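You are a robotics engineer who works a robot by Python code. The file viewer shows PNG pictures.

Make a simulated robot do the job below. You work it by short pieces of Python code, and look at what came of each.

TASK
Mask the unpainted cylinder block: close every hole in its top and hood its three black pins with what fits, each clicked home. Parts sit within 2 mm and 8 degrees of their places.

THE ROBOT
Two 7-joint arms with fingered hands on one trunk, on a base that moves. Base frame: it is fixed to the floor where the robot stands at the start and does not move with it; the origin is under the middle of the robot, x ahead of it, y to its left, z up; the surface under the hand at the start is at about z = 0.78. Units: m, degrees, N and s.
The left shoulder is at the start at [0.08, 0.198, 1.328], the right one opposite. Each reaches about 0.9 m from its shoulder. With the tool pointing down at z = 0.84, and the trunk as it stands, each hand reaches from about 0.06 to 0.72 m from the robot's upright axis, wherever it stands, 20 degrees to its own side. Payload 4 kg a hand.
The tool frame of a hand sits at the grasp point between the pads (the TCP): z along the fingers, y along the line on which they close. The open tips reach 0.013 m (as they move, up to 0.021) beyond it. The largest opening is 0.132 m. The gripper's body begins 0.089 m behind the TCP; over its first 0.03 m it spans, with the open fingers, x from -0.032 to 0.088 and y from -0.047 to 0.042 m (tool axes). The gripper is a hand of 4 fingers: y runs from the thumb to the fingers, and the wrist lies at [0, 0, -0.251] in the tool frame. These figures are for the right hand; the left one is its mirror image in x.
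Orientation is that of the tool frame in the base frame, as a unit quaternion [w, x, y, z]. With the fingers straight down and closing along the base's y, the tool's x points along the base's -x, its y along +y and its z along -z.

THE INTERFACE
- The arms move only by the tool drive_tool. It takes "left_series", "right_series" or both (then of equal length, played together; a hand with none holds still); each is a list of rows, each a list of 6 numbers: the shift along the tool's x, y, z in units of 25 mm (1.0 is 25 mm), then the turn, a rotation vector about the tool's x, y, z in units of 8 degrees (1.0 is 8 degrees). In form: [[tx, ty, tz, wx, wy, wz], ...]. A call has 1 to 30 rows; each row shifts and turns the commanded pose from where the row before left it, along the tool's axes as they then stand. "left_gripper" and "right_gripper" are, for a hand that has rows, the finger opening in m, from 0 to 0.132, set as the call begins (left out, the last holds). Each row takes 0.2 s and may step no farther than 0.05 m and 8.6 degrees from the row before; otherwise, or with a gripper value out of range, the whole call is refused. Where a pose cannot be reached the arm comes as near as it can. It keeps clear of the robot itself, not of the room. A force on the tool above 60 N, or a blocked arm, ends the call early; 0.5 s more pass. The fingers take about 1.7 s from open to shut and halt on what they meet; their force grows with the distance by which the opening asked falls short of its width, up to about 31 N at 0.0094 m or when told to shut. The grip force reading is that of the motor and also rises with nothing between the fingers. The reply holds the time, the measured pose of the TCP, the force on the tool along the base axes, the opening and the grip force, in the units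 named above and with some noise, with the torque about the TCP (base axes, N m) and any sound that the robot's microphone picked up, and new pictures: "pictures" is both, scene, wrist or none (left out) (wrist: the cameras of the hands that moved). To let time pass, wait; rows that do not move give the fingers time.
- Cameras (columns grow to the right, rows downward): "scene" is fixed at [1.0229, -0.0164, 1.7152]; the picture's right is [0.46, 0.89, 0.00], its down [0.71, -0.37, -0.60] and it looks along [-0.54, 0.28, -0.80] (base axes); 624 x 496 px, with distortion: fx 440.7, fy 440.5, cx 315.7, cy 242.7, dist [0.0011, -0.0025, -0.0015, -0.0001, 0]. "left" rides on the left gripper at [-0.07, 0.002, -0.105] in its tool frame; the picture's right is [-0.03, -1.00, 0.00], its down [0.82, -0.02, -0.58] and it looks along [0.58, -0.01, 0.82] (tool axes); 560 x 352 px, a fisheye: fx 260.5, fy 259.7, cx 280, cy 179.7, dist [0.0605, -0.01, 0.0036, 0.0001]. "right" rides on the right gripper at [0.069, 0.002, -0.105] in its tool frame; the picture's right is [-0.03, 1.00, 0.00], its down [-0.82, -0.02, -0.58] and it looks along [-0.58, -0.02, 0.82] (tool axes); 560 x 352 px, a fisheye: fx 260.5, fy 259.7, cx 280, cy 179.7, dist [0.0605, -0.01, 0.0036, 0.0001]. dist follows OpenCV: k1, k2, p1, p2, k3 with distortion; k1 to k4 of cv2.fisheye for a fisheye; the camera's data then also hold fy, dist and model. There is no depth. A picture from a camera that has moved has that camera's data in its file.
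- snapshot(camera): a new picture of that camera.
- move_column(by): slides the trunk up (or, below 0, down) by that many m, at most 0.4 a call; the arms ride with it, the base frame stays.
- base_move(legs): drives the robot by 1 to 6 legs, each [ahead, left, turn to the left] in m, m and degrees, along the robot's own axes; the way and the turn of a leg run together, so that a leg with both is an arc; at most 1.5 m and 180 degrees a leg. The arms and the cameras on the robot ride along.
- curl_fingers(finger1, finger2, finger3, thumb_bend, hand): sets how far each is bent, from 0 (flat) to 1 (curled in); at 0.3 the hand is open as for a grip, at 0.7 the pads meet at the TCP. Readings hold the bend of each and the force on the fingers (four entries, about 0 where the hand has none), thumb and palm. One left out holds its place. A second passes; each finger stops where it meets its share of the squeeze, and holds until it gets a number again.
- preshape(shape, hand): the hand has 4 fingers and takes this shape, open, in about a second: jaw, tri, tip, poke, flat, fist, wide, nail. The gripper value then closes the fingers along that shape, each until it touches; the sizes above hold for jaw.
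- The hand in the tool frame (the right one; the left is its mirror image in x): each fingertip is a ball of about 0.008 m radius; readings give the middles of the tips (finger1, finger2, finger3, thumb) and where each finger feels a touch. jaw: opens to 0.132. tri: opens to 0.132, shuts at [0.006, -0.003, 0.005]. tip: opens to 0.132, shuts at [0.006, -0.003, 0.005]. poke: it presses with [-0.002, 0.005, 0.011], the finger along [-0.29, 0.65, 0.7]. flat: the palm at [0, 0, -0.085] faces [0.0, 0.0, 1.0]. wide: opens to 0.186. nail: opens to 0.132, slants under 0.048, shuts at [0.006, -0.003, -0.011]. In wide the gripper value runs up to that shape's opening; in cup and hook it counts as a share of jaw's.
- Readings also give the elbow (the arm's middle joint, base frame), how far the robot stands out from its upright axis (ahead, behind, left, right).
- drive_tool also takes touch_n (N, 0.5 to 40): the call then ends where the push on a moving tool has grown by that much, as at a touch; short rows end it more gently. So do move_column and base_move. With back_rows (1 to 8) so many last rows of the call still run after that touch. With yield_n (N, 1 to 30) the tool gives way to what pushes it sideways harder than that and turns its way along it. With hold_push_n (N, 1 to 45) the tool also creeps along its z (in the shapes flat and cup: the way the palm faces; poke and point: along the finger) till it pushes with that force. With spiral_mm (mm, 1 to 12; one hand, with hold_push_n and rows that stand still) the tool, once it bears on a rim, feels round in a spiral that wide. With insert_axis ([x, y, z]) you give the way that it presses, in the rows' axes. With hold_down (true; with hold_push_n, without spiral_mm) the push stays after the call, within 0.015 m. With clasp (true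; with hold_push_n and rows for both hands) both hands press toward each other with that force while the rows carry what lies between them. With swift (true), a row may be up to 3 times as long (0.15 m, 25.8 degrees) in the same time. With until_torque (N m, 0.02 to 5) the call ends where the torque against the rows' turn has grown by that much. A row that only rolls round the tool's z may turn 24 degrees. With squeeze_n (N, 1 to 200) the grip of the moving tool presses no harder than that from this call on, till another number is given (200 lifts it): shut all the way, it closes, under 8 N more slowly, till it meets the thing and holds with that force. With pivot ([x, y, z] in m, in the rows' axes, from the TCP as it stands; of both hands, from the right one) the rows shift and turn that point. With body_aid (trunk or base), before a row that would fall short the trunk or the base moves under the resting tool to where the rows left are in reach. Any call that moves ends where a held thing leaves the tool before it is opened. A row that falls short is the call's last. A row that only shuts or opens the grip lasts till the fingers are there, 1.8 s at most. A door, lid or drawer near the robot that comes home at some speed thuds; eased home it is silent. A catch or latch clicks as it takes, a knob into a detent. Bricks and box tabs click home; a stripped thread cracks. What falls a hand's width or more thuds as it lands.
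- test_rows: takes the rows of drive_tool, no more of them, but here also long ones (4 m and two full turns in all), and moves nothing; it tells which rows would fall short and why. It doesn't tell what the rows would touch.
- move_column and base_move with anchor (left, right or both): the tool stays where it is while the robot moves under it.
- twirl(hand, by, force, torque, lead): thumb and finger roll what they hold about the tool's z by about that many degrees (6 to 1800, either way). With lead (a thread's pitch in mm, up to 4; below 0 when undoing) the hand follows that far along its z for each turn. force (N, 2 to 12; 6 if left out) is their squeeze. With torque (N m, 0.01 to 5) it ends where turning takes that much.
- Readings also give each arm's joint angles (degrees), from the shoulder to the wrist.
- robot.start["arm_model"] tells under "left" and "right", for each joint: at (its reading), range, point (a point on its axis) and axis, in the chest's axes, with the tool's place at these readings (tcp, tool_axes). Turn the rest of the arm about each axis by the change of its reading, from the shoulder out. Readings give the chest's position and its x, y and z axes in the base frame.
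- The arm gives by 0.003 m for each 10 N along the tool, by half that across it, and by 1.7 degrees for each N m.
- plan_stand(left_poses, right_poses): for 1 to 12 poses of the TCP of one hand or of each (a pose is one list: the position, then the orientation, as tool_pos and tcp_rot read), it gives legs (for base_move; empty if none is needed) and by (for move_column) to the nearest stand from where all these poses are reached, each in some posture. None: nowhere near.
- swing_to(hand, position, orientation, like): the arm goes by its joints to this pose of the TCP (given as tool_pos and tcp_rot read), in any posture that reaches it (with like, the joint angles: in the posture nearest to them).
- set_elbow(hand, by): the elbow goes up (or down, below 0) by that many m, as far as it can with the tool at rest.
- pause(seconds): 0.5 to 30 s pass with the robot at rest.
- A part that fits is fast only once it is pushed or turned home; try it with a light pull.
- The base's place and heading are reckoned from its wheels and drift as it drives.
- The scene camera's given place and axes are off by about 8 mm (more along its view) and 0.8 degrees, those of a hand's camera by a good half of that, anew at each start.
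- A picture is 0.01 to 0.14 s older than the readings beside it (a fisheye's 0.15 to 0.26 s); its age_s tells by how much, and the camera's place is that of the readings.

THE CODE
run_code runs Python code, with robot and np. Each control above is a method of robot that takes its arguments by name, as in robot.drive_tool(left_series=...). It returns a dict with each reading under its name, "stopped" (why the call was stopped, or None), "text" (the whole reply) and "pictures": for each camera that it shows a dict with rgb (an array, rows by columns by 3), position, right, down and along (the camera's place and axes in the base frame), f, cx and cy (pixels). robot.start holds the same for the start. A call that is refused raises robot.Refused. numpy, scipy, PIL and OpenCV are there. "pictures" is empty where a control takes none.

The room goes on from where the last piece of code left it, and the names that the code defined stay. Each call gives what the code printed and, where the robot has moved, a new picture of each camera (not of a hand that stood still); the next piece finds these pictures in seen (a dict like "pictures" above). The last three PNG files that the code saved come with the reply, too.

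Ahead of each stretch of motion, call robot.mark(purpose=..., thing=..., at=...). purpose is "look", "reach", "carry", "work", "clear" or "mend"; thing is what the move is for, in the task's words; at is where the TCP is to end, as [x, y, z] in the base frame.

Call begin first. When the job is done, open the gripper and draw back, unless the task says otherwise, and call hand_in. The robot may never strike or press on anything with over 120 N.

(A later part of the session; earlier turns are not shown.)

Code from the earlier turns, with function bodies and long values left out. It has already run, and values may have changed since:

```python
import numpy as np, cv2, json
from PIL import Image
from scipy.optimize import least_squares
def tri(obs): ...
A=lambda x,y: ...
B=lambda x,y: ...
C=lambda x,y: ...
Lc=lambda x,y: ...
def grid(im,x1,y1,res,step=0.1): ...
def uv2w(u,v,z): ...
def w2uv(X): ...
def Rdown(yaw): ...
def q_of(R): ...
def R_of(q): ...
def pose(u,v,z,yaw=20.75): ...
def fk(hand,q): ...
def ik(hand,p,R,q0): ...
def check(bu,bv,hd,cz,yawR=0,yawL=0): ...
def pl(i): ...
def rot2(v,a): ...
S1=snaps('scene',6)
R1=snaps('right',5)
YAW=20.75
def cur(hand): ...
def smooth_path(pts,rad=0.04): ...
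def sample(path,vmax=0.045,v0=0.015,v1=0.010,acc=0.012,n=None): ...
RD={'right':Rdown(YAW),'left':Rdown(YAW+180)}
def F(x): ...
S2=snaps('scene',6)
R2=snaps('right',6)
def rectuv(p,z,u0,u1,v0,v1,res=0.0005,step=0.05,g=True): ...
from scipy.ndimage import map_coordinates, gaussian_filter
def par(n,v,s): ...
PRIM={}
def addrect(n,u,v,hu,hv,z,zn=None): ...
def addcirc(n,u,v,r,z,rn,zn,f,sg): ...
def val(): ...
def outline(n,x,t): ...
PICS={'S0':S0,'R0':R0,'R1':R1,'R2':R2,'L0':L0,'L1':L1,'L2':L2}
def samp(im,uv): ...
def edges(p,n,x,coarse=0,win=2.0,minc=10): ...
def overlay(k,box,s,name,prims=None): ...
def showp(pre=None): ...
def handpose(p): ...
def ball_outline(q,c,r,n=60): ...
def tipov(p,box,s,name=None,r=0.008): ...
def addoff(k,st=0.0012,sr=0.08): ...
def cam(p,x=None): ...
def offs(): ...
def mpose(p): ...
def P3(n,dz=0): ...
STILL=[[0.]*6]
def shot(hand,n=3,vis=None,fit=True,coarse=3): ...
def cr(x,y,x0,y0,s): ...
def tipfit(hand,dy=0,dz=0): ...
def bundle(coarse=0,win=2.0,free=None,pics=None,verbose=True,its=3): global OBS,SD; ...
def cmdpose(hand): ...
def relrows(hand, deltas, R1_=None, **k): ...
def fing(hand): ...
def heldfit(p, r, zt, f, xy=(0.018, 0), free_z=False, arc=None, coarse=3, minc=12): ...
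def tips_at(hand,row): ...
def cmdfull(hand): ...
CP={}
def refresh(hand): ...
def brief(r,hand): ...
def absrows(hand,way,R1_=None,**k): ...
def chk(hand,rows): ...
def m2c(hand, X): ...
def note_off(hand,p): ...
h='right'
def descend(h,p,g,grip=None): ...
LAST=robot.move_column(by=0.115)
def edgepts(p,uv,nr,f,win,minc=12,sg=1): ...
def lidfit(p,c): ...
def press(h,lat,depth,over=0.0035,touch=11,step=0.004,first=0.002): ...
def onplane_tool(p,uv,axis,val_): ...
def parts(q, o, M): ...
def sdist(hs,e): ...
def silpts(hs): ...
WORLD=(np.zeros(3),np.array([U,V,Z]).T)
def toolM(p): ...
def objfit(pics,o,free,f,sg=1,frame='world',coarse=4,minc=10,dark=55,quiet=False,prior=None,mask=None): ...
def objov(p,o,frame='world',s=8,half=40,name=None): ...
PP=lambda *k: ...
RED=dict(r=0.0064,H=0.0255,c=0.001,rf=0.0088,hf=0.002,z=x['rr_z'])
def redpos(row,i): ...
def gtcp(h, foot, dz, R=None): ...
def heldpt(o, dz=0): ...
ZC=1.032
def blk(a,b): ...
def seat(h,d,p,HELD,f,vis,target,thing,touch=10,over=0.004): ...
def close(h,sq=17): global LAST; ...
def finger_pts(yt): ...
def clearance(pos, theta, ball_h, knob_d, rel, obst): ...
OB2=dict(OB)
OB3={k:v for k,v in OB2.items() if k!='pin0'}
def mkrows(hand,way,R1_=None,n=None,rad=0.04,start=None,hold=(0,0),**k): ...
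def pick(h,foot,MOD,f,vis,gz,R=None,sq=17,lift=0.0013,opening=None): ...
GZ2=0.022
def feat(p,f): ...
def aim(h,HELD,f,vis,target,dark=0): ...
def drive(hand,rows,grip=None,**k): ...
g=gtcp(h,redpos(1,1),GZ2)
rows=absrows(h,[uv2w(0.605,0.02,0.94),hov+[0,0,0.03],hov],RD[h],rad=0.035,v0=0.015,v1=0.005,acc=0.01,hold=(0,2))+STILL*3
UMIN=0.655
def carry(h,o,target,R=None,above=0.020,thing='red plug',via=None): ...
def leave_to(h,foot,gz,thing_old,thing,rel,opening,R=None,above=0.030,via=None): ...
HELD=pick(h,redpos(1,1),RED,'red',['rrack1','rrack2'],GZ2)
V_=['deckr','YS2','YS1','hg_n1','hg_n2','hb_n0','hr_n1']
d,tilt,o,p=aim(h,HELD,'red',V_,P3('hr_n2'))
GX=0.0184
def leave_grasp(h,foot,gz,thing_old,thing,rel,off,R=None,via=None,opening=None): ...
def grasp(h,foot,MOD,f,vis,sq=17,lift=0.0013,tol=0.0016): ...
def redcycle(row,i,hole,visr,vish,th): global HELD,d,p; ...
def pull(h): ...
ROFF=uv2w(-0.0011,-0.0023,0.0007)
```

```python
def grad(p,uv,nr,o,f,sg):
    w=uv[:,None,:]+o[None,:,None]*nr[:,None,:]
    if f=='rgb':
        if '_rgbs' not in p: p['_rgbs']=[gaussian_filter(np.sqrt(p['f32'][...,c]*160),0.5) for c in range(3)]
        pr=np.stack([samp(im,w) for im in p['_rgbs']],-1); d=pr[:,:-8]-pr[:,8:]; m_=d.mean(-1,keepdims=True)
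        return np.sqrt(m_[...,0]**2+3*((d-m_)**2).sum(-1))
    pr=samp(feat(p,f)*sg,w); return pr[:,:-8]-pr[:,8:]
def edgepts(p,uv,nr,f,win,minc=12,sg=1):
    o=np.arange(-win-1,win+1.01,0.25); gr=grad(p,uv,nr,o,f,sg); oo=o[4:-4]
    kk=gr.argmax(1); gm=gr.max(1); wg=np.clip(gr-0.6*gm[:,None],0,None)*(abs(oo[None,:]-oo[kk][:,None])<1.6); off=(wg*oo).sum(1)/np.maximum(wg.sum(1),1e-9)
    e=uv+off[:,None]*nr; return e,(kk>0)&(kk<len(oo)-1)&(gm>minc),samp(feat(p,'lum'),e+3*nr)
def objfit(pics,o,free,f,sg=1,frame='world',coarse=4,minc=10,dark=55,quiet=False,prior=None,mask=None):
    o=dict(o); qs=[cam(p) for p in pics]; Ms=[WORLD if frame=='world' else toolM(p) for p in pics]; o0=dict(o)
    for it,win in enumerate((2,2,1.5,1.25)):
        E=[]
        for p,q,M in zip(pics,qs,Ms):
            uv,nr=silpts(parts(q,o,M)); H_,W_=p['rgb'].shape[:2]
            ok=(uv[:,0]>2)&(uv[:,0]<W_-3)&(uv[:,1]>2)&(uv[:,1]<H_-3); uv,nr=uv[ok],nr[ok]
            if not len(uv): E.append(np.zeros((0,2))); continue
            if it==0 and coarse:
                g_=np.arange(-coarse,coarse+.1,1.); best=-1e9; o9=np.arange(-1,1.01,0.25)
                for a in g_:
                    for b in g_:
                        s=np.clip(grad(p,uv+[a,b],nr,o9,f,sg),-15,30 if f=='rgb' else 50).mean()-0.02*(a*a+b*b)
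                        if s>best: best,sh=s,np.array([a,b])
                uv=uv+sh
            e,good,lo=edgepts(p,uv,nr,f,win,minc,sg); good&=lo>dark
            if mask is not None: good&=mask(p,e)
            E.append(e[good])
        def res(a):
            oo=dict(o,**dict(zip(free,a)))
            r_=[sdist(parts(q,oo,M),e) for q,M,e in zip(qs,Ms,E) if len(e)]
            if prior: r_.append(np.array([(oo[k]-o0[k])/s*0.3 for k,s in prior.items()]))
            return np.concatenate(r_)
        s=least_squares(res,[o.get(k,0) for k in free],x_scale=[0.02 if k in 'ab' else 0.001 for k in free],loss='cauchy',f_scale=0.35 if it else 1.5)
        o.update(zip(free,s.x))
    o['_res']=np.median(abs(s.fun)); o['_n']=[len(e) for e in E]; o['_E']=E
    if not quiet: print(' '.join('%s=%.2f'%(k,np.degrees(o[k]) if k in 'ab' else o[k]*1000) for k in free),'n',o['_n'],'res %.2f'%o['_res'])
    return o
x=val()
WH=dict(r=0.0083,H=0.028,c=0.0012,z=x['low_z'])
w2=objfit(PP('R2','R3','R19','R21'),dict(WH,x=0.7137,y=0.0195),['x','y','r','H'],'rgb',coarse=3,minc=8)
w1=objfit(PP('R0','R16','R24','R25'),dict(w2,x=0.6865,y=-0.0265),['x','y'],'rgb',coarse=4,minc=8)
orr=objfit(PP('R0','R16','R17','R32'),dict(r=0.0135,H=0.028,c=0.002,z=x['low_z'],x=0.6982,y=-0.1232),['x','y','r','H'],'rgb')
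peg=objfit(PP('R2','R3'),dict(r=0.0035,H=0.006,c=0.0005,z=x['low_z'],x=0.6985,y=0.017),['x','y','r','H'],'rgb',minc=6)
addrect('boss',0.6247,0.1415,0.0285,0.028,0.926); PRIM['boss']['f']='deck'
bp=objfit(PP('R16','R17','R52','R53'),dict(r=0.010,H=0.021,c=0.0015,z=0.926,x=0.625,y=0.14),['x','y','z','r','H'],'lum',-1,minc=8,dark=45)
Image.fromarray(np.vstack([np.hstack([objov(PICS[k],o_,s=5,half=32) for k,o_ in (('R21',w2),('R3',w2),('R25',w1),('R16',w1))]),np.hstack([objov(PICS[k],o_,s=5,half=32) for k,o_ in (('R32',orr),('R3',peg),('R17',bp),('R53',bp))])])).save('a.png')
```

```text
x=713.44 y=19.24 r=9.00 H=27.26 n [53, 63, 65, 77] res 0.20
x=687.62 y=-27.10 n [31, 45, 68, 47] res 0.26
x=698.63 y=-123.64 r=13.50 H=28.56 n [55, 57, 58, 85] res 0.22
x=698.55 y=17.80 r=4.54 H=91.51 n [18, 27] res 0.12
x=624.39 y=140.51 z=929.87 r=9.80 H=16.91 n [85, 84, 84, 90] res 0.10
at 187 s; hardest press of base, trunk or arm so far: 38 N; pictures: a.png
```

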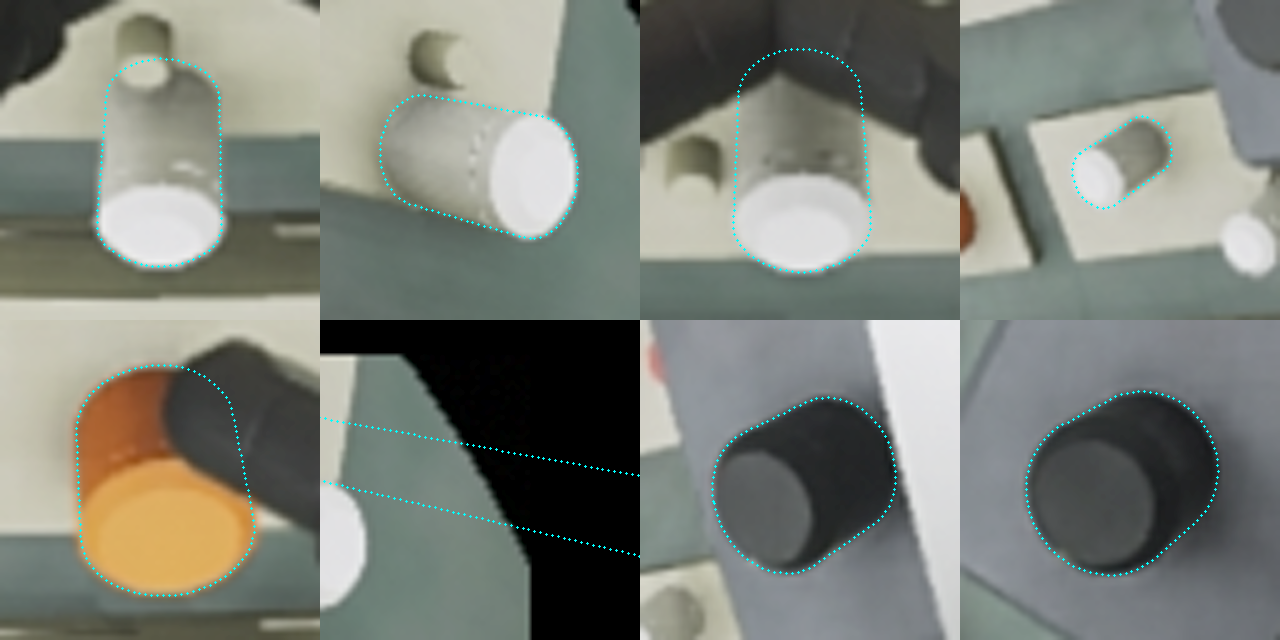

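```python
def toolframe_cam(S,pose):
    T,R=pose; q=cam(dict(S,cam='scene',old=False)); Ri=R.inv()
    return dict(q,position=Ri.apply(q['position']-T),right=Ri.apply(q['right']),down=Ri.apply(q['down']),along=Ri.apply(q['along']))
print('box',tri([(toolframe_cam(S1,mpose(R1)),[556,169]),(toolframe_cam(S2,mpose(R2)),cr(520,650,270,280,6))]))
rel=lambda a,b,r,top,o:((a-o['x'])*1000,(b-o['y'])*1000,r,top)
for nm,o,th,dia,op,bh in(('w2',w2,90,18,28,20),('w1',w1,-90,18,28,19),('or',orr,-90,27,38,18)):
    ob={'peg2':rel(0.6985,0.017,4.5,9,o),'peg1':rel(0.6983,-0.043,4.5,9,o)}
    if nm=='w2': ob['w1']=rel(w1['x'],w1['y'],9,27.5,o)
    if nm!='or': ob['or']=rel(orr['x'],orr['y'],14,29,o)
    ob['yrack']=rel(0.750+5,o['y'],5000,12.6,o)
    print(nm,clearance((0,0),th,bh,dia,op,ob))
print('pin1',clearance((0,166),90,20,18,28,{k:v for k,v in OB2.items() if k!='pin1'}),'pin0',clearance((0,-166),-90,19,18,28,OB3))
```

```text
box (array([-0.0457,  0.001 , -0.1185]), [array([-0.2, -0.1]), array([0.1, 0.2])])
w2 (np.float64(2.3), 'peg2')
w1 (np.float64(6.7), 'peg1')
or (np.float64(13.1), 'yrack')
pin1 (np.float64(6.9), 'rf3') pin0 (np.float64(6.3), 'rn0')
at 187 s; hardest press of base, trunk or arm so far: 38 N; pictures: none, as the robot has not moved
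```

```python
WH=dict(r=0.009,H=0.0275,c=0.0018,z=x['low_z'])
Rp=Rdown(YAW+90); Rm=Rdown(YAW-90); GZW=0.0255
foot=uv2w(w2['x'],w2['y'],w2['z']); g=gtcp(h,foot,GZW,Rp); hov=g-ROFF+[0,0,0.025]
top=np.r_[CP[h][:2],ZC]
rows=absrows(h,[top,uv2w(0.705,0.07,ZC-0.005),hov+[0,0,0.09],hov],Rp,rad=0.035,v0=0.012,v1=0.004,acc=0.007,hold=(2,2))+STILL*3
chk(h,rows); print(len(rows))
robot.mark(purpose="clear",thing="red plug",at=F(top)); drive(h,STILL,0.024)
robot.mark(purpose="reach",thing="white hood",at=F(g)); drive(h,rows)
p=shot(h,3,['wrack','yrack','rrack2'],coarse=5); note_off(h,p)
o=objfit([p],dict(WH,x=w2['x'],y=w2['y']),['x','y'],'rgb',minc=8); objov(p,o,name='a.png')
```

```text
18
t 188.4 right uvz [0.6109 0.2164 0.9817] rot [ 0.1  0.1 40.2] F [-0.4 -0.1  0.4] w 0.0231 g 0.0 stop: 
t 192.1 right uvz [0.714  0.0387 0.836 ] rot [-0.   0.1 89.9] F [0.3 0.7 1.2] w 0.0231 g 0.0 stop: 
R54 wrack:40/0.72 yrack:21/0.16 rrack2:28/0.11
  offset mm [ 0.5 -1.7 -0.8] [-0.03  0.04 -0.02] R54 hand [0.7144 0.0359 0.8362] reading minus that [-0.4  2.8 -0.2] rot [ 0.05  0.27 90.05]
  model-cmd mm [-0.1 -4.1 -0.6]
x=713.18 y=19.77 n [82] res 0.16
at 192 s; hardest press of base, trunk or arm so far: 38 N; pictures: scene, right, a.png
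```

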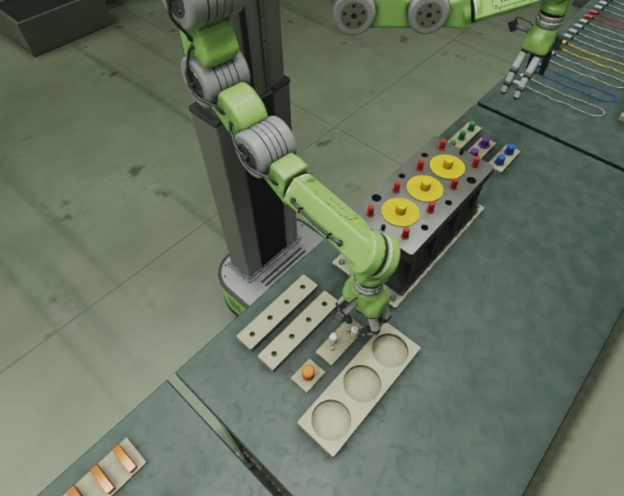

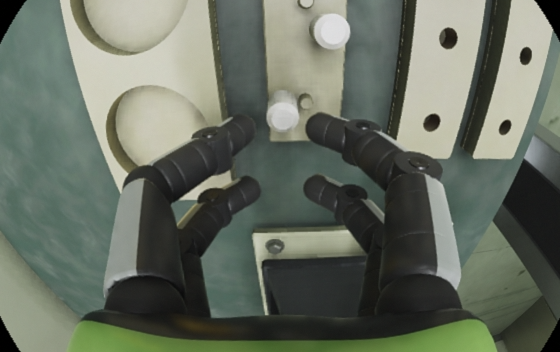

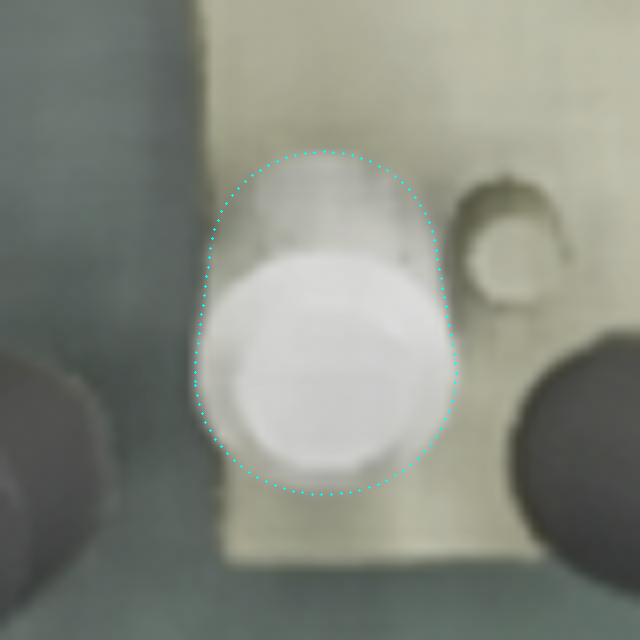

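```python
foot=uv2w(o['x'],o['y'],o['z']); g=gtcp(h,foot,GZW,Rp); gc=g-uv2w(-0.0005,-0.0032,-0.0001)
rows=absrows(h,[np.r_[gc[:2],CP[h][2]-0.007],gc],rad=0.004,v0=0.006,v1=0.004,acc=0.002)+STILL*2
drive(h,rows,0.029); fing(h)
p=shot(h,3,['yrack','rrack2','rrack1','wrack'],coarse=4); note_off(h,p)
o=objfit([p],dict(WH,x=o['x'],y=o['y']),['x','y'],'rgb',minc=8); objov(p,o,name='a.png')
foot=uv2w(o['x'],o['y'],o['z']); T,R_=mpose(p); print(R_.inv().apply(foot-T)*1000)
```

```text
t 193.6 right uvz [0.7132 0.04   0.8119] rot [-0.   0.1 89.9] F [ 0.   0.3 -0.2] w 0.0287 g 0.2 stop: 
right_ft_torque: [0.03, 0.0, 0.02]
right_finger forces: [0.1, 0.0, 0.1, 0.0, 0.1, 0.0]
right_fingertips: [[0.0185, 0.0222, 0.0051], [-0.0179, 0.0218, 0.0046], [-0.0182, -0.0215, 0.0054], [0.0193, -0.022, 0.0049]]
R55 yrack:19/0.08 rrack2:25/0.15 rrack1:25/0.12 wrack:39/0.44
  offset mm [-0.1  0.1 -1.1] [-0.02  0.11 -0.01] R55 hand [0.7134 0.0378 0.8116] reading minus that [-0.2  2.2  0.3] rot [ 0.14  0.32 89.89]
  model-cmd mm [-0.2 -3.6 -1. ]
x=713.25 y=20.18 n [80] res 0.21
[17.6268  0.0266 24.5695]
at 194 s; hardest press of base, trunk or arm so far: 38 N; pictures: scene, right, a.png
```

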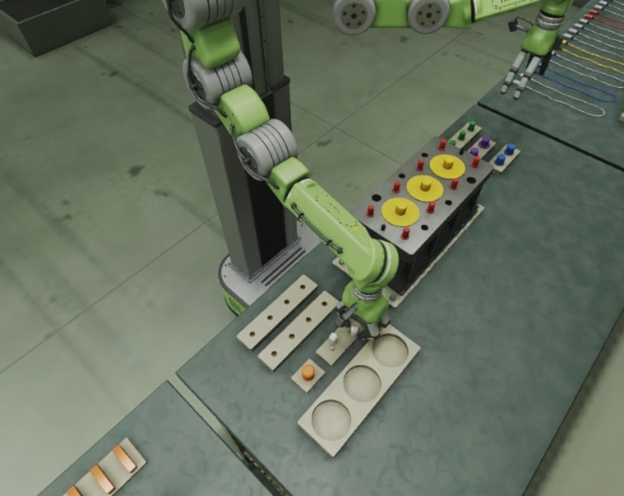

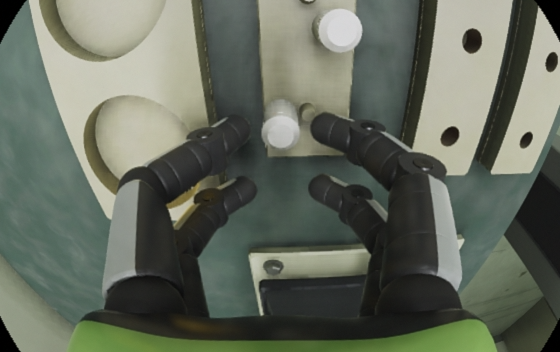

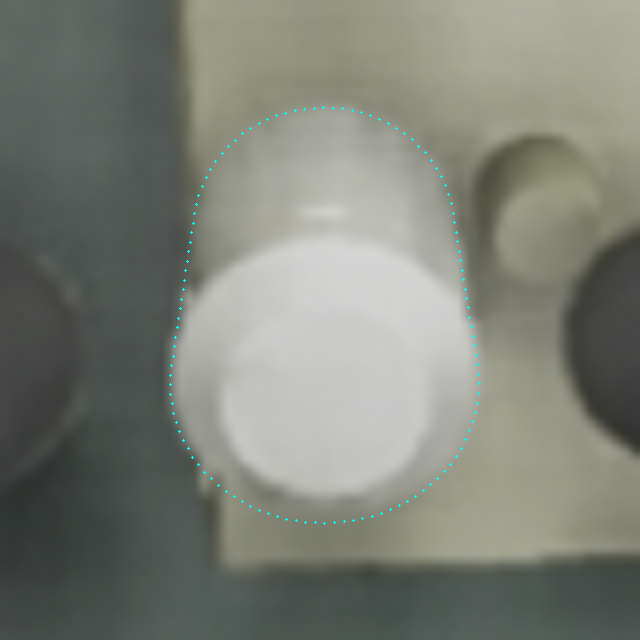

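```python
PRE=p
close(h,17); fing(h)
p=shot(h,4,['yrack','rrack2','rrack1','wrack'],coarse=3); PGW=p
oo=objfit([PRE]+PP('R54','R3','R21','R19'),dict(WH,x=o['x'],y=o['y'],c=0.003),['x','y','r','H','c'],'rgb',minc=6,coarse=0)
WH.update(r=oo['r'],H=oo['H'],c=oo['c']); foot=uv2w(oo['x'],oo['y'],oo['z']); T,R_=mpose(p); zt=R_.inv().apply(foot-T); print(zt*1000)
HELD=objfit([p],dict(WH,x=zt[0],y=-zt[1],z=-zt[2]+0.0008,piv=zt[2]-0.005),['x','y'],'rgb',frame='tool',dark=0,minc=6,coarse=2)
o2=objfit([p],HELD,['x','y','a','b'],'rgb',frame='tool',dark=0,minc=6,coarse=0)
objov(p,HELD,'tool',name='a.png')
```

```text
t 195.5 right uvz [0.7132 0.04   0.8119] rot [-0.   0.1 89.9] F [ 0.2  0.7 -0.2] w 0.008 g 17.5 stop: 
  fingers [13.9, 0.0, 0.1, 0.0, 13.8, 0.0] [0.018, 0.0138, 0.0043] [0.0192, -0.0127, 0.004]
right_ft_torque: [-0.01, -0.01, 0.02]
right_finger forces: [13.9, 0.0, 0.1, 0.0, 13.8, 0.0]
right_fingertips: [[0.018, 0.0138, 0.0043], [-0.018, 0.0061, 0.004], [-0.0175, -0.0039, 0.0049], [0.0192, -0.0127, 0.004]]
right_touch: [[0.0193, 0.009, 0.0042], -, -, [0.0178, -0.008, 0.0036]]
R56 yrack:22/0.07 rrack2:28/0.08 rrack1:25/0.08 wrack:36/0.62
  offset mm [ 0.2 -0.  -0.8] [-0.02  0.09  0.01] R56 hand [0.7138 0.0376 0.8119] reading minus that [-0.6  2.4 -0. ] rot [ 0.11  0.29 89.93]
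x=713.21 y=19.38 r=8.93 H=28.78 c=2.50 n [68, 81, 70, 80, 68] res 0.22
[18.2484  0.4413 24.9155]
x=17.60 y=-1.17 n [117] res 0.33
x=17.85 y=-1.18 a=0.46 b=1.54 n [116] res 0.17
at 196 s; hardest press of base, trunk or arm so far: 38 N; pictures: scene, right, a.png
```

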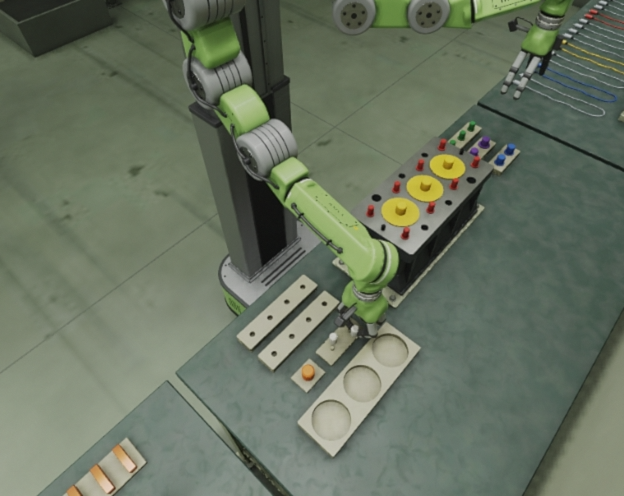

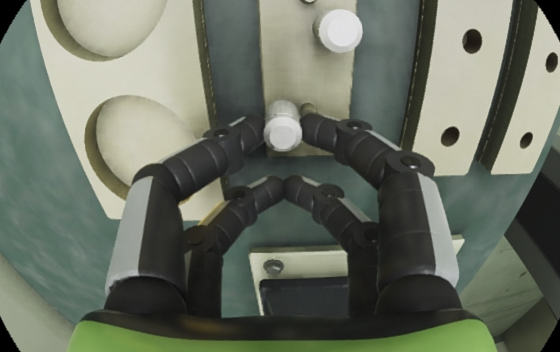

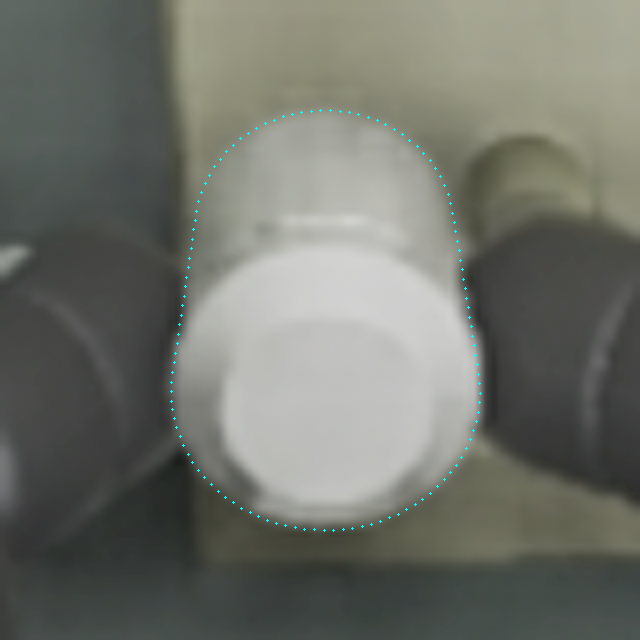

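```python
x=val(); PIN1=uv2w(*blk(0,166),x['deck_z']); PIN0=uv2w(*blk(0,-166),x['deck_z'])
carry(h,HELD,PIN1,Rp,above=0.024,thing='white hood'); print(LAST['right_joint angles']); fing(h)
V_=['deckr','YS2','hb_f2','hg_n2','prack','brack','grack']
p=shot(h,4,V_,coarse=5); note_off(h,p)
o=objfit([p],HELD,['x','y','a','b'],'rgb',frame='tool',dark=0,minc=6,coarse=2); o1=objfit([p],HELD,['x','y'],'rgb',frame='tool',dark=0,minc=6,coarse=2)
pm=dict(r=0.005,H=0.014,c=0.001,x=w2uv(PIN1)[0],y=w2uv(PIN1)[1],z=x['deck_z'])
Image.fromarray(np.hstack([objov(p,o1,'tool'),objov(p,pm)])).save('a.png'); overlay(p,(0,0,560,352),2,'b.png',V_)
T,R=mpose(p); print(w2uv(PIN1-(T+R.apply(heldpt(o1))))*1000,w2uv(PIN1-(T+R.apply(heldpt(o))))*1000)
```

```text
t 201.2 right uvz [0.6475 0.536  1.0091] rot [-0.1  0.1 89.9] F [-1.   0.1 -0.6] w 0.0079 g 17.4 stop: 
[-50.6, 39.4, 24.3, 39.2, 133.7, 129.0, 4.1]
right_ft_torque: [-0.01, -0.01, 0.01]
right_finger forces: [15.4, 0.0, 0.0, 0.0, 15.4, 0.0]
right_fingertips: [[0.018, 0.0138, 0.0043], [-0.018, 0.0061, 0.004], [-0.0175, -0.0039, 0.0049], [0.0192, -0.012, 0.004]]
right_touch: [[0.0188, 0.0104, 0.004], -, -, [0.0191, -0.0074, 0.0037]]
R57 deckr:8/0.47 YS2:19/0.15 hb_f2:12/0.45 hg_n2:10/0.30 prack:44/0.18 brack:33/0.11 grack:22/0.19
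  offset mm [ 0.9 -0.2 -0.6] [0.02 0.11 0.13] R57 hand [0.6484 0.5333 1.0073] reading minus that [-0.9  2.7  1.8] rot [ 0.09  0.19 90.09]
  model-cmd mm [ 1.2 -3.3  0.4]
x=17.31 y=-1.26 a=0.06 b=0.21 n [115] res 0.16
x=17.28 y=-1.25 n [115] res 0.16
[ -1.3169   2.6754 -23.2831] [ -1.3289   2.6289 -23.2832]
at 201 s; hardest press of base, trunk or arm so far: 38 N; pictures: scene, right, a.png, b.png
```

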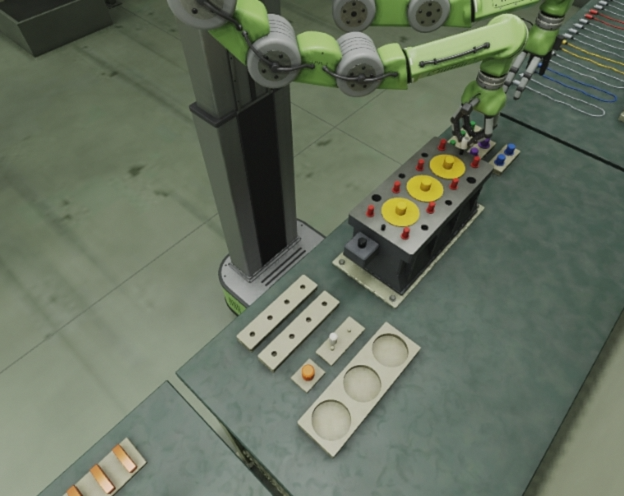

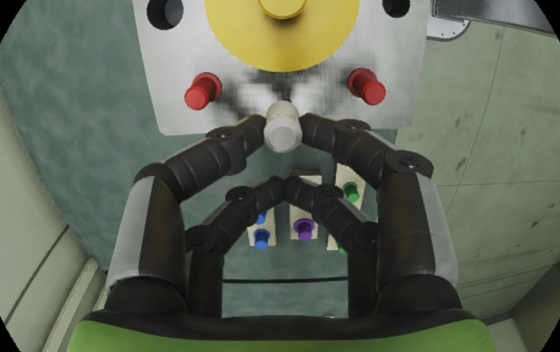

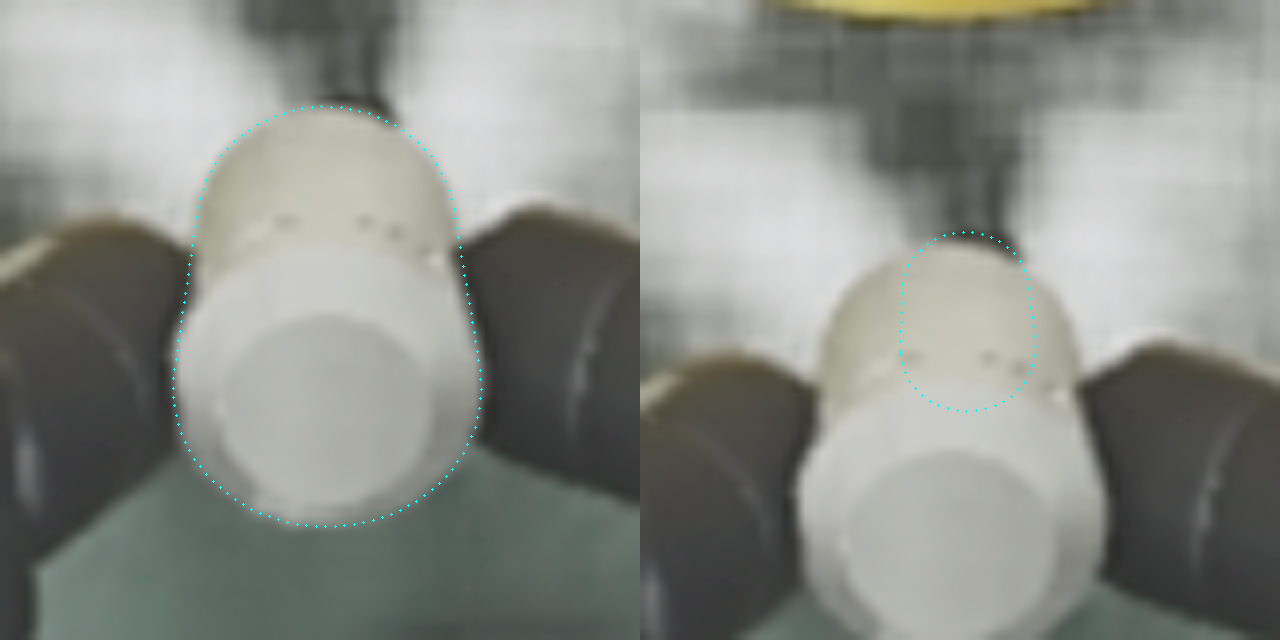

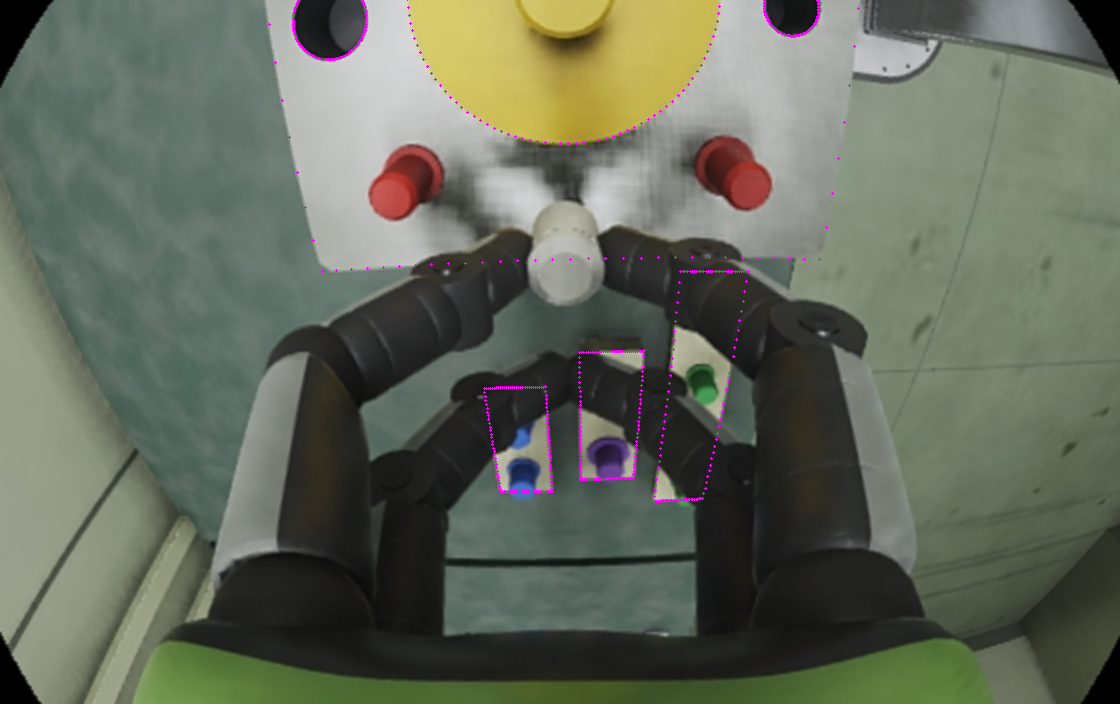

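```python
def redcheck(p,names):
    es=[]
    for n in names:
        f_=w2uv(P3(n)); o_=objfit([p],dict(RED,x=f_[0],y=f_[1],z=f_[2]),['x','y'],'red',quiet=True,coarse=2); e=np.array([o_['x']-f_[0],o_['y']-f_[1]]); es.append(e); print(n,np.round(e*1000,2),o_['_n'],'%.2f'%o_['_res'])
    return np.mean(es,0)
e=redcheck(p,['hr_n3','hr_f3']); redcheck(PICS['R27'],['hr_f3']); redcheck(PICS['R45'],['hr_n3'])
```

```text
hr_n3 [-0.62 -0.1 ] [90] 0.10
hr_f3 [0.07 0.25] [85] 0.09
hr_f3 [0.52 0.57] [106] 0.26
hr_n3 [0.21 0.5 ] [117] 0.20
at 201 s; hardest press of base, trunk or arm so far: 38 N; pictures: none, as the robot has not moved
```

```python
d=PIN1+uv2w(e[0]*0.5,e[1]*0.5,0)-(T+R.apply(heldpt(o1)))
def seat(h,d,p,HELD,f,vis,target,thing,touch=10,over=0.004,**k):
    robot.mark(purpose="work",thing=thing,at=F(mpose(p)[0]+d))
    ok=press(h,d,-d[2],touch=touch,over=over); pl=None
    if ok and not LAST['stopped']:
        pl=pull(h); print('  pull',pl)
    p=shot(h,3,vis,coarse=4)
    o=objfit([p],HELD,['x','y','a','b'],f,frame='tool',dark=0,**k); T,R=mpose(p); e=w2uv(T+R.apply(heldpt(o))-target)*1000; print('  foot minus seat, mm',np.round(e,2))
    objov(p,o,'tool',s=8,half=40,name='b.png'); global PL,OL; PL,OL=p,o
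    return ok and pl is not None and pl>1.2 and abs(e[2])<2.5
print(seat(h,d,p,o1,'rgb',V_,PIN1,'white hood',touch=9,minc=6,coarse=2)); fing(h)
```

```text
t 203.4 right uvz [0.6459 0.5382 0.9817] rot [-0.   0.1 90. ] F [1.6 1.2 2.5] w 0.0074 g 17.0 stop: 
   >> heard: snap
t 204.1 right uvz [0.6459 0.5383 0.9822] rot [ 0.1  0.3 90. ] F [ 0.7  1.1 -5.7] w 0.0073 g 16.6 stop: 
  pull 5.7
R58 YS2:17/0.09 hb_f2:11/0.51 hg_n2:8/0.34 prack:40/0.14 brack:40/0.13 grack:24/0.18
  offset mm [ 1.2 -1.4 -0.5] [-0.05  0.1   0.19] R58 hand [0.6466 0.5365 0.9832] reading minus that [-0.7  1.8 -1. ] rot [ 0.06  0.31 90.13]
x=17.48 y=-1.36 a=0.71 b=0.53 n [97] res 0.17
  foot minus seat, mm [-0.36  0.44 -0.73]
True
right_ft_torque: [0.05, 0.04, -0.01]
right_finger forces: [14.4, 0.0, 0.1, 0.1, 15.8, 0.1]
right_fingertips: [[0.0177, 0.0143, 0.005], [-0.018, 0.0061, 0.004], [-0.0175, -0.0039, 0.0049], [0.0192, -0.012, 0.004]]
right_touch: [[0.0186, 0.0102, 0.0037], -, -, [0.0191, -0.0065, 0.0029]]
at 204 s; hardest press of base, trunk or arm so far: 38 N; pictures: scene, right, b.png
```

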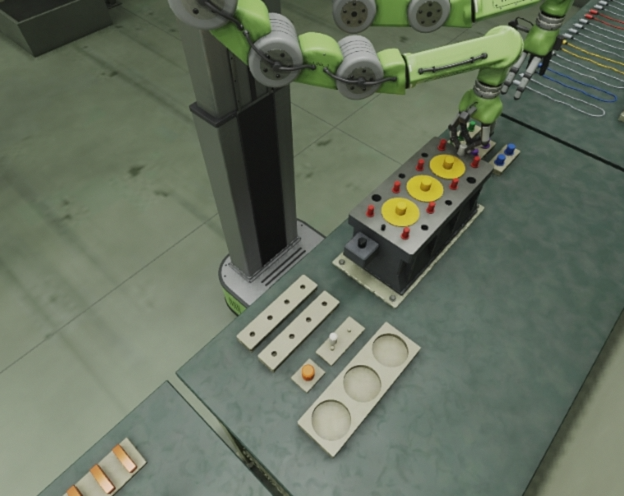

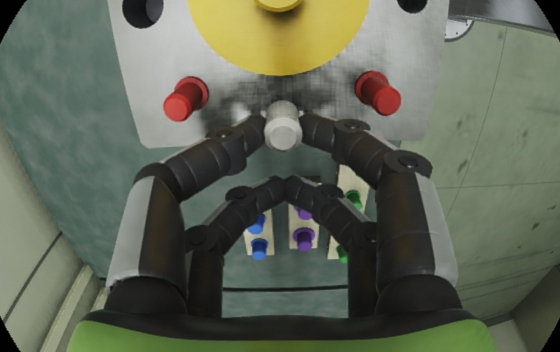

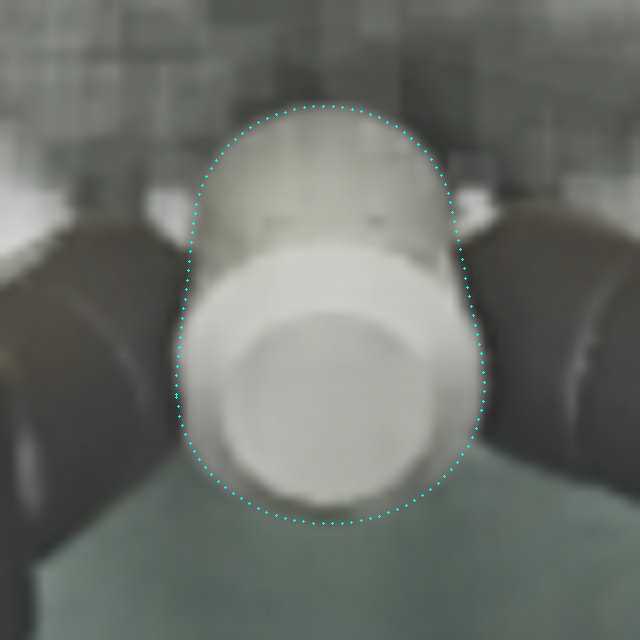

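```python
R52=Rdown(YAW-52)
w1=objfit(PP('R54','R55','R56'),dict(WH,x=w1['x'],y=w1['y']),['x','y'],'rgb',minc=6,coarse=3)
w1=objfit(PP('R54','R55','R16','R24'),w1,['x','y'],'rgb',minc=6,coarse=2)
foot=uv2w(w1['x'],w1['y'],w1['z']); g=gtcp(h,foot,GZW,R52); gc=g-uv2w(-0.001,-0.0022,0.0002)
top=np.r_[CP[h][:2],ZC+0.004]
rows=absrows(h,[top,uv2w(0.69,0.07,ZC),gc+[0,0,0.085],gc],R52,n=27,rad=0.035,v0=0.012,v1=0.004,acc=0.006,hold=(2,4))+STILL*2
print(np.abs(np.array(rows)[:,5]).max()*8,np.linalg.norm(np.array(rows)[:,:3],axis=1).round(2)*25)
chk(h,rows)
robot.mark(purpose="clear",thing="white hood",at=F(top)); drive(h,STILL,0.029)
robot.mark(purpose="reach",thing="white hood",at=F(g)); drive(h,rows); fing(h)
VW=['yrack','rrack2','orack','wrack']
p=shot(h,3,VW,coarse=4); note_off(h,p)
o=objfit([p],dict(WH,x=w1['x'],y=w1['y']),['x','y'],'rgb',minc=6); objov(p,o,name='a.png')
T,R_=mpose(p); print(R_.inv().apply(uv2w(o['x'],o['y'],o['z'])-T)*1000,R_.inv().apply(foot-T)*1000)
```

```text
x=687.56 y=-26.26 n [93, 105, 108] res 0.16
x=687.52 y=-26.34 n [90, 106, 44, 57] res 0.25
8.448547673037469 [ 9.75 14.5  18.75 23.5  29.   34.   36.25 36.25 36.25 36.25 36.25 36.25 36.25 36.25 36.25 36.25 36.   36.25 36.25 36.25 32.25 27.25 22.5  17.75 13.    8.
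  3.25  0.    0.  ]
t 206.3 right uvz [0.6456 0.5384 0.9822] rot [-0.   0.3 89.9] F [0.1 0.4 0. ] w 0.0299 g 0.1 stop: 
t 212.8 right uvz [ 0.6996 -0.0388  0.8126] rot [ -0.2  -0.3 -51.7] F [-0.2  0.2 -0.1] w 0.0296 g 0.1 stop: 
right_ft_torque: [-0.03, 0.0, 0.01]
right_finger forces: [0.0, 0.0, 0.1, 0.0, 0.1, 0.0]
right_fingertips: [[0.0182, 0.0231, 0.0046], [-0.018, 0.0219, 0.0052], [-0.0173, -0.0231, 0.0047], [0.0191, -0.0211, 0.0047]]
R59 yrack:54/0.08 rrack2:42/0.08 orack:50/0.27 wrack:61/0.35
  offset mm [-0.8 -1.1  0.5] [-0.06  0.03  0.08] R59 hand [ 0.6996 -0.0414  0.8136] reading minus that [ 0.1  2.6 -1. ] rot [ -0.18  -0.18 -51.56]
  model-cmd mm [-0.3 -2.8  1.2]
x=687.67 y=-26.85 n [113] res 0.21
[18.9034 -0.196  26.4777] [19.3909 -0.0013 26.4755]
at 213 s; hardest press of base, trunk or arm so far: 38 N; pictures: scene, right, a.png
```

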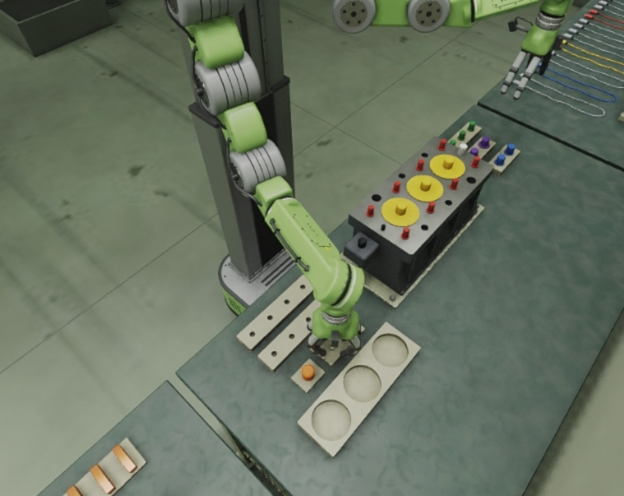

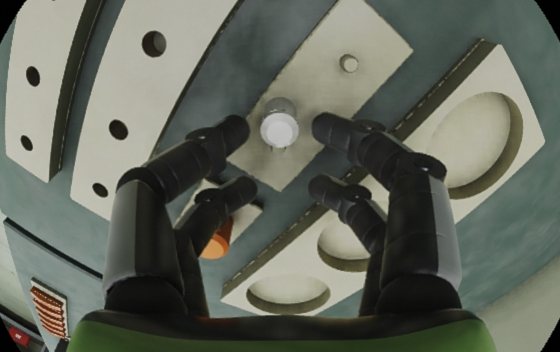

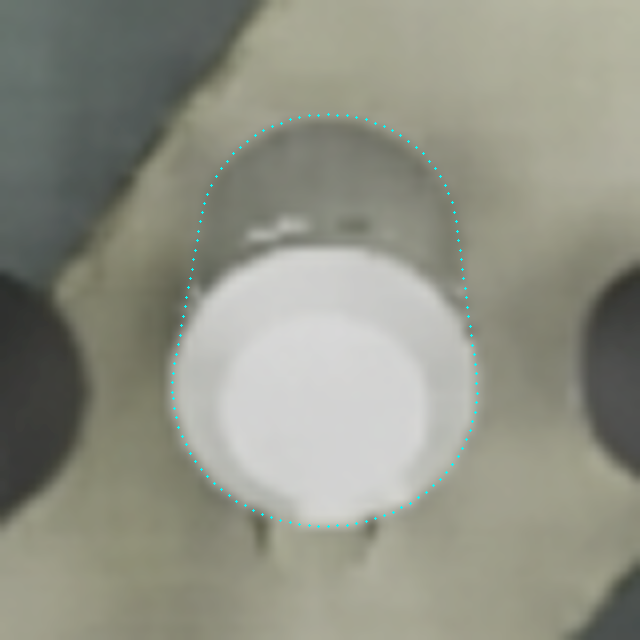

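```python
close(h,17)
p=shot(h,3,VW,coarse=3); T,R_=mpose(p); zt=R_.inv().apply(foot-T); print(zt*1000)
HELD=objfit([p],dict(WH,x=zt[0],y=-zt[1],z=-zt[2]+0.0012,piv=zt[2]-0.005),['x','y'],'rgb',frame='tool',dark=0,minc=6,coarse=2)
carry(h,HELD,PIN0,R52,above=0.024,thing='white hood'); print(LAST['right_joint angles']); fing(h)
V_=['deckr','YS0','hb_n0','hg_f0','yrack','rrack2']
p=shot(h,4,V_,coarse=5); note_off(h,p)
o=objfit([p],HELD,['x','y','a','b'],'rgb',frame='tool',dark=0,minc=6,coarse=2); o1=objfit([p],HELD,['x','y'],'rgb',frame='tool',dark=0,minc=6,coarse=2)
pm=dict(r=0.005,H=0.014,c=0.001,x=w2uv(PIN0)[0],y=w2uv(PIN0)[1],z=x['deck_z'])
Image.fromarray(np.hstack([objov(p,o1,'tool'),objov(p,pm)])).save('a.png'); overlay(p,(0,0,560,352),2,'b.png',V_)
T,R=mpose(p); print(w2uv(PIN0-(T+R.apply(heldpt(o1))))*1000,w2uv(PIN0-(T+R.apply(heldpt(o))))*1000); e=redcheck(p,['hr_n0','hr_f0'])
```

```text
t 214.7 right uvz [ 0.6996 -0.0388  0.8126] rot [ -0.1  -0.3 -51.7] F [-0.5  0.3  0.7] w 0.0099 g 16.4 stop: 
  fingers [14.7, 0.0, 0.0, 0.1, 14.6, 0.1] [0.0183, 0.0121, 0.0032] [0.019, -0.0132, 0.0047]
R60 yrack:51/0.07 rrack2:42/0.10 orack:21/0.29 wrack:47/0.47
  offset mm [-0.6  0.1 -0.1] [-0.07  0.03  0.09] R60 hand [ 0.6997 -0.0402  0.8129] reading minus that [-0.1  1.4 -0.3] rot [ -0.18  -0.19 -51.55]
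[18.5402 -0.8905 25.846 ]
x=17.93 y=0.99 n [105] res 0.29
t 218.3 right uvz [0.6571 0.1747 1.0089] rot [ -0.1   0.1 -52.1] F [-0.2 -0.2 -0.3] w 0.0099 g 17.5 stop: 
[-13.0, -16.2, 63.6, 70.3, 107.3, 162.4, 82.1]
right_ft_torque: [-0.01, 0.02, 0.02]
right_finger forces: [14.8, 0.1, 0.0, 0.0, 14.5, 0.0]
right_fingertips: [[0.0183, 0.0121, 0.0032], [-0.0178, 0.0061, 0.0035], [-0.0181, -0.0041, 0.0045], [0.0191, -0.0141, 0.0045]]
right_touch: [[0.0189, 0.0079, 0.0036], -, -, [0.0182, -0.0099, 0.0032]]
R61 deckr:20/0.15 YS0:28/0.12 hg_f0:20/0.12 yrack:40/0.09 rrack2:8/0.31
  offset mm [-0.   0.7 -1.1] [ 0.02 -0.02  0.1 ] R61 hand [0.6564 0.1738 1.0092] reading minus that [ 0.7  0.9 -0.3] rot [  0.01   0.06 -52.07]
  model-cmd mm [-0.4 -0.5  1.3]
x=17.77 y=0.85 a=-1.05 b=0.41 n [107] res 0.13
x=17.74 y=0.84 n [109] res 0.19
[ -0.1949  -0.9809 -24.6962] [ -0.5604  -1.1102 -24.7001]
hr_n0 [-0.09 -0.26] [88] 0.28
hr_f0 [0.8  0.13] [25] 0.17
at 218 s; hardest press of base, trunk or arm so far: 38 N; pictures: scene, right, a.png, b.png
```

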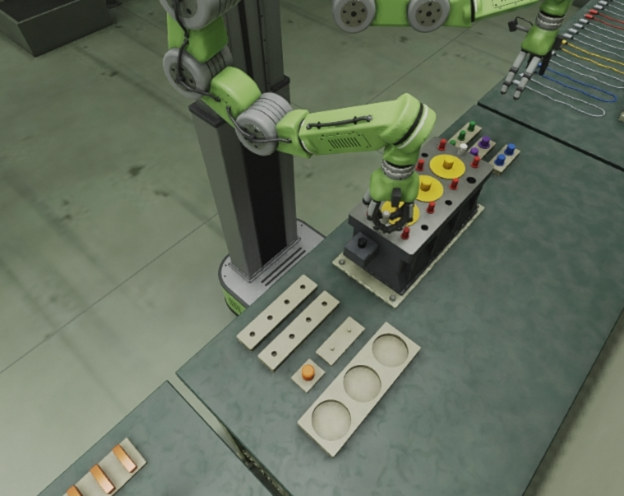

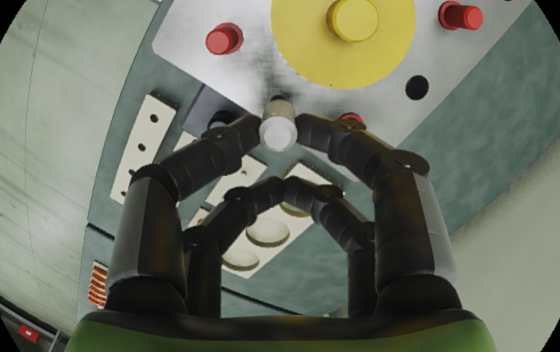

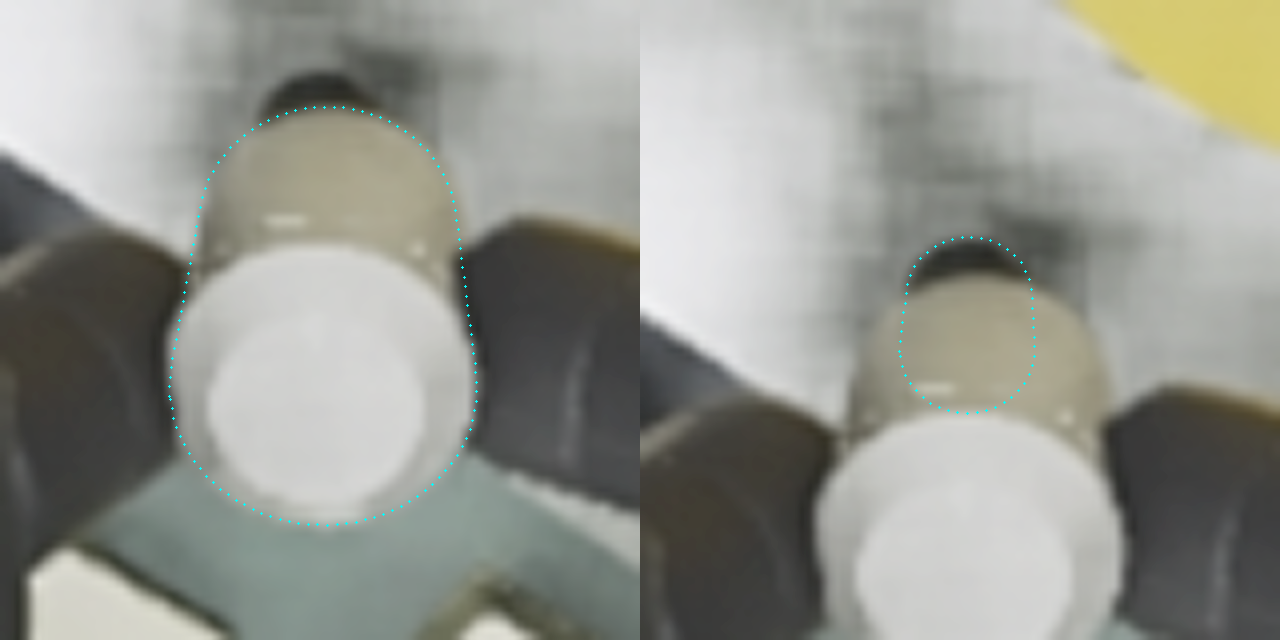

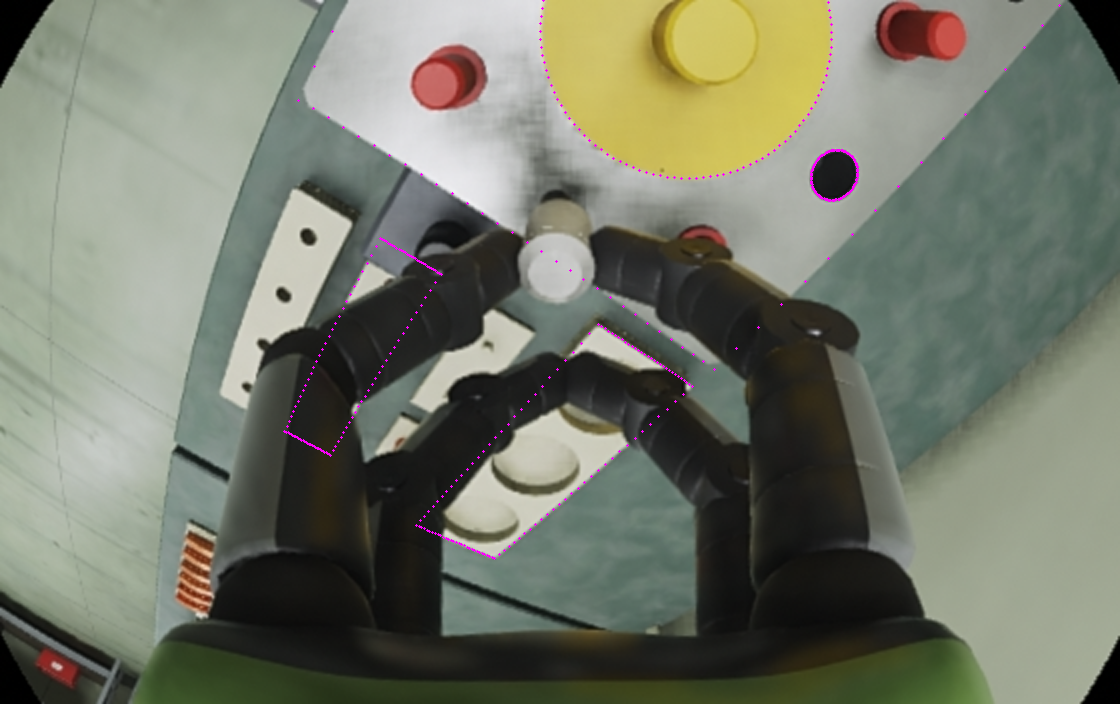

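```python
d=PIN0-(T+R.apply(0.5*(heldpt(o1)+heldpt(o))))
print(seat(h,d,p,o1,'rgb',V_,PIN0,'white hood',touch=10,minc=6,coarse=2)); fing(h)
```

```text
t 220.5 right uvz [0.656  0.1725 0.982 ] rot [ -0.1   0.1 -52.1] F [-1.2 -0.8  5. ] w 0.0098 g 16.3 stop: 
   >> heard: snap
t 222.0 right uvz [0.6578 0.1729 0.9841] rot [ -0.1   0.1 -52.1] F [-0.8  0.5 -0.9] w 0.0091 g 17.0 stop: 
   >> heard: pop
  pull 0.9
R62 deckr:17/0.10 YS0:28/0.07 hg_f0:20/0.20 yrack:46/0.11
  offset mm [0.2 2.1 1.8] [-0.   -0.07  0.04] R62 hand [0.6572 0.1726 0.9858] reading minus that [ 0.7  0.3 -1.7] rot [ -0.08   0.14 -51.99]
x=17.76 y=0.87 a=0.36 b=0.01 n [109] res 0.19
  foot minus seat, mm [ 0.74 -0.35  1.28]
False
right_ft_torque: [0.04, -0.02, -0.01]
right_finger forces: [15.4, 0.0, 0.0, 0.0, 15.4, 0.0]
right_fingertips: [[0.0178, 0.0123, 0.0051], [-0.0178, 0.0061, 0.0035], [-0.0181, -0.0041, 0.0045], [0.0191, -0.0141, 0.0045]]
right_touch: [[0.0185, 0.0069, 0.0039], -, -, [0.0189, -0.0093, 0.0038]]
at 222 s; hardest press of base, trunk or arm so far: 38 N; pictures: scene, right, b.png
```

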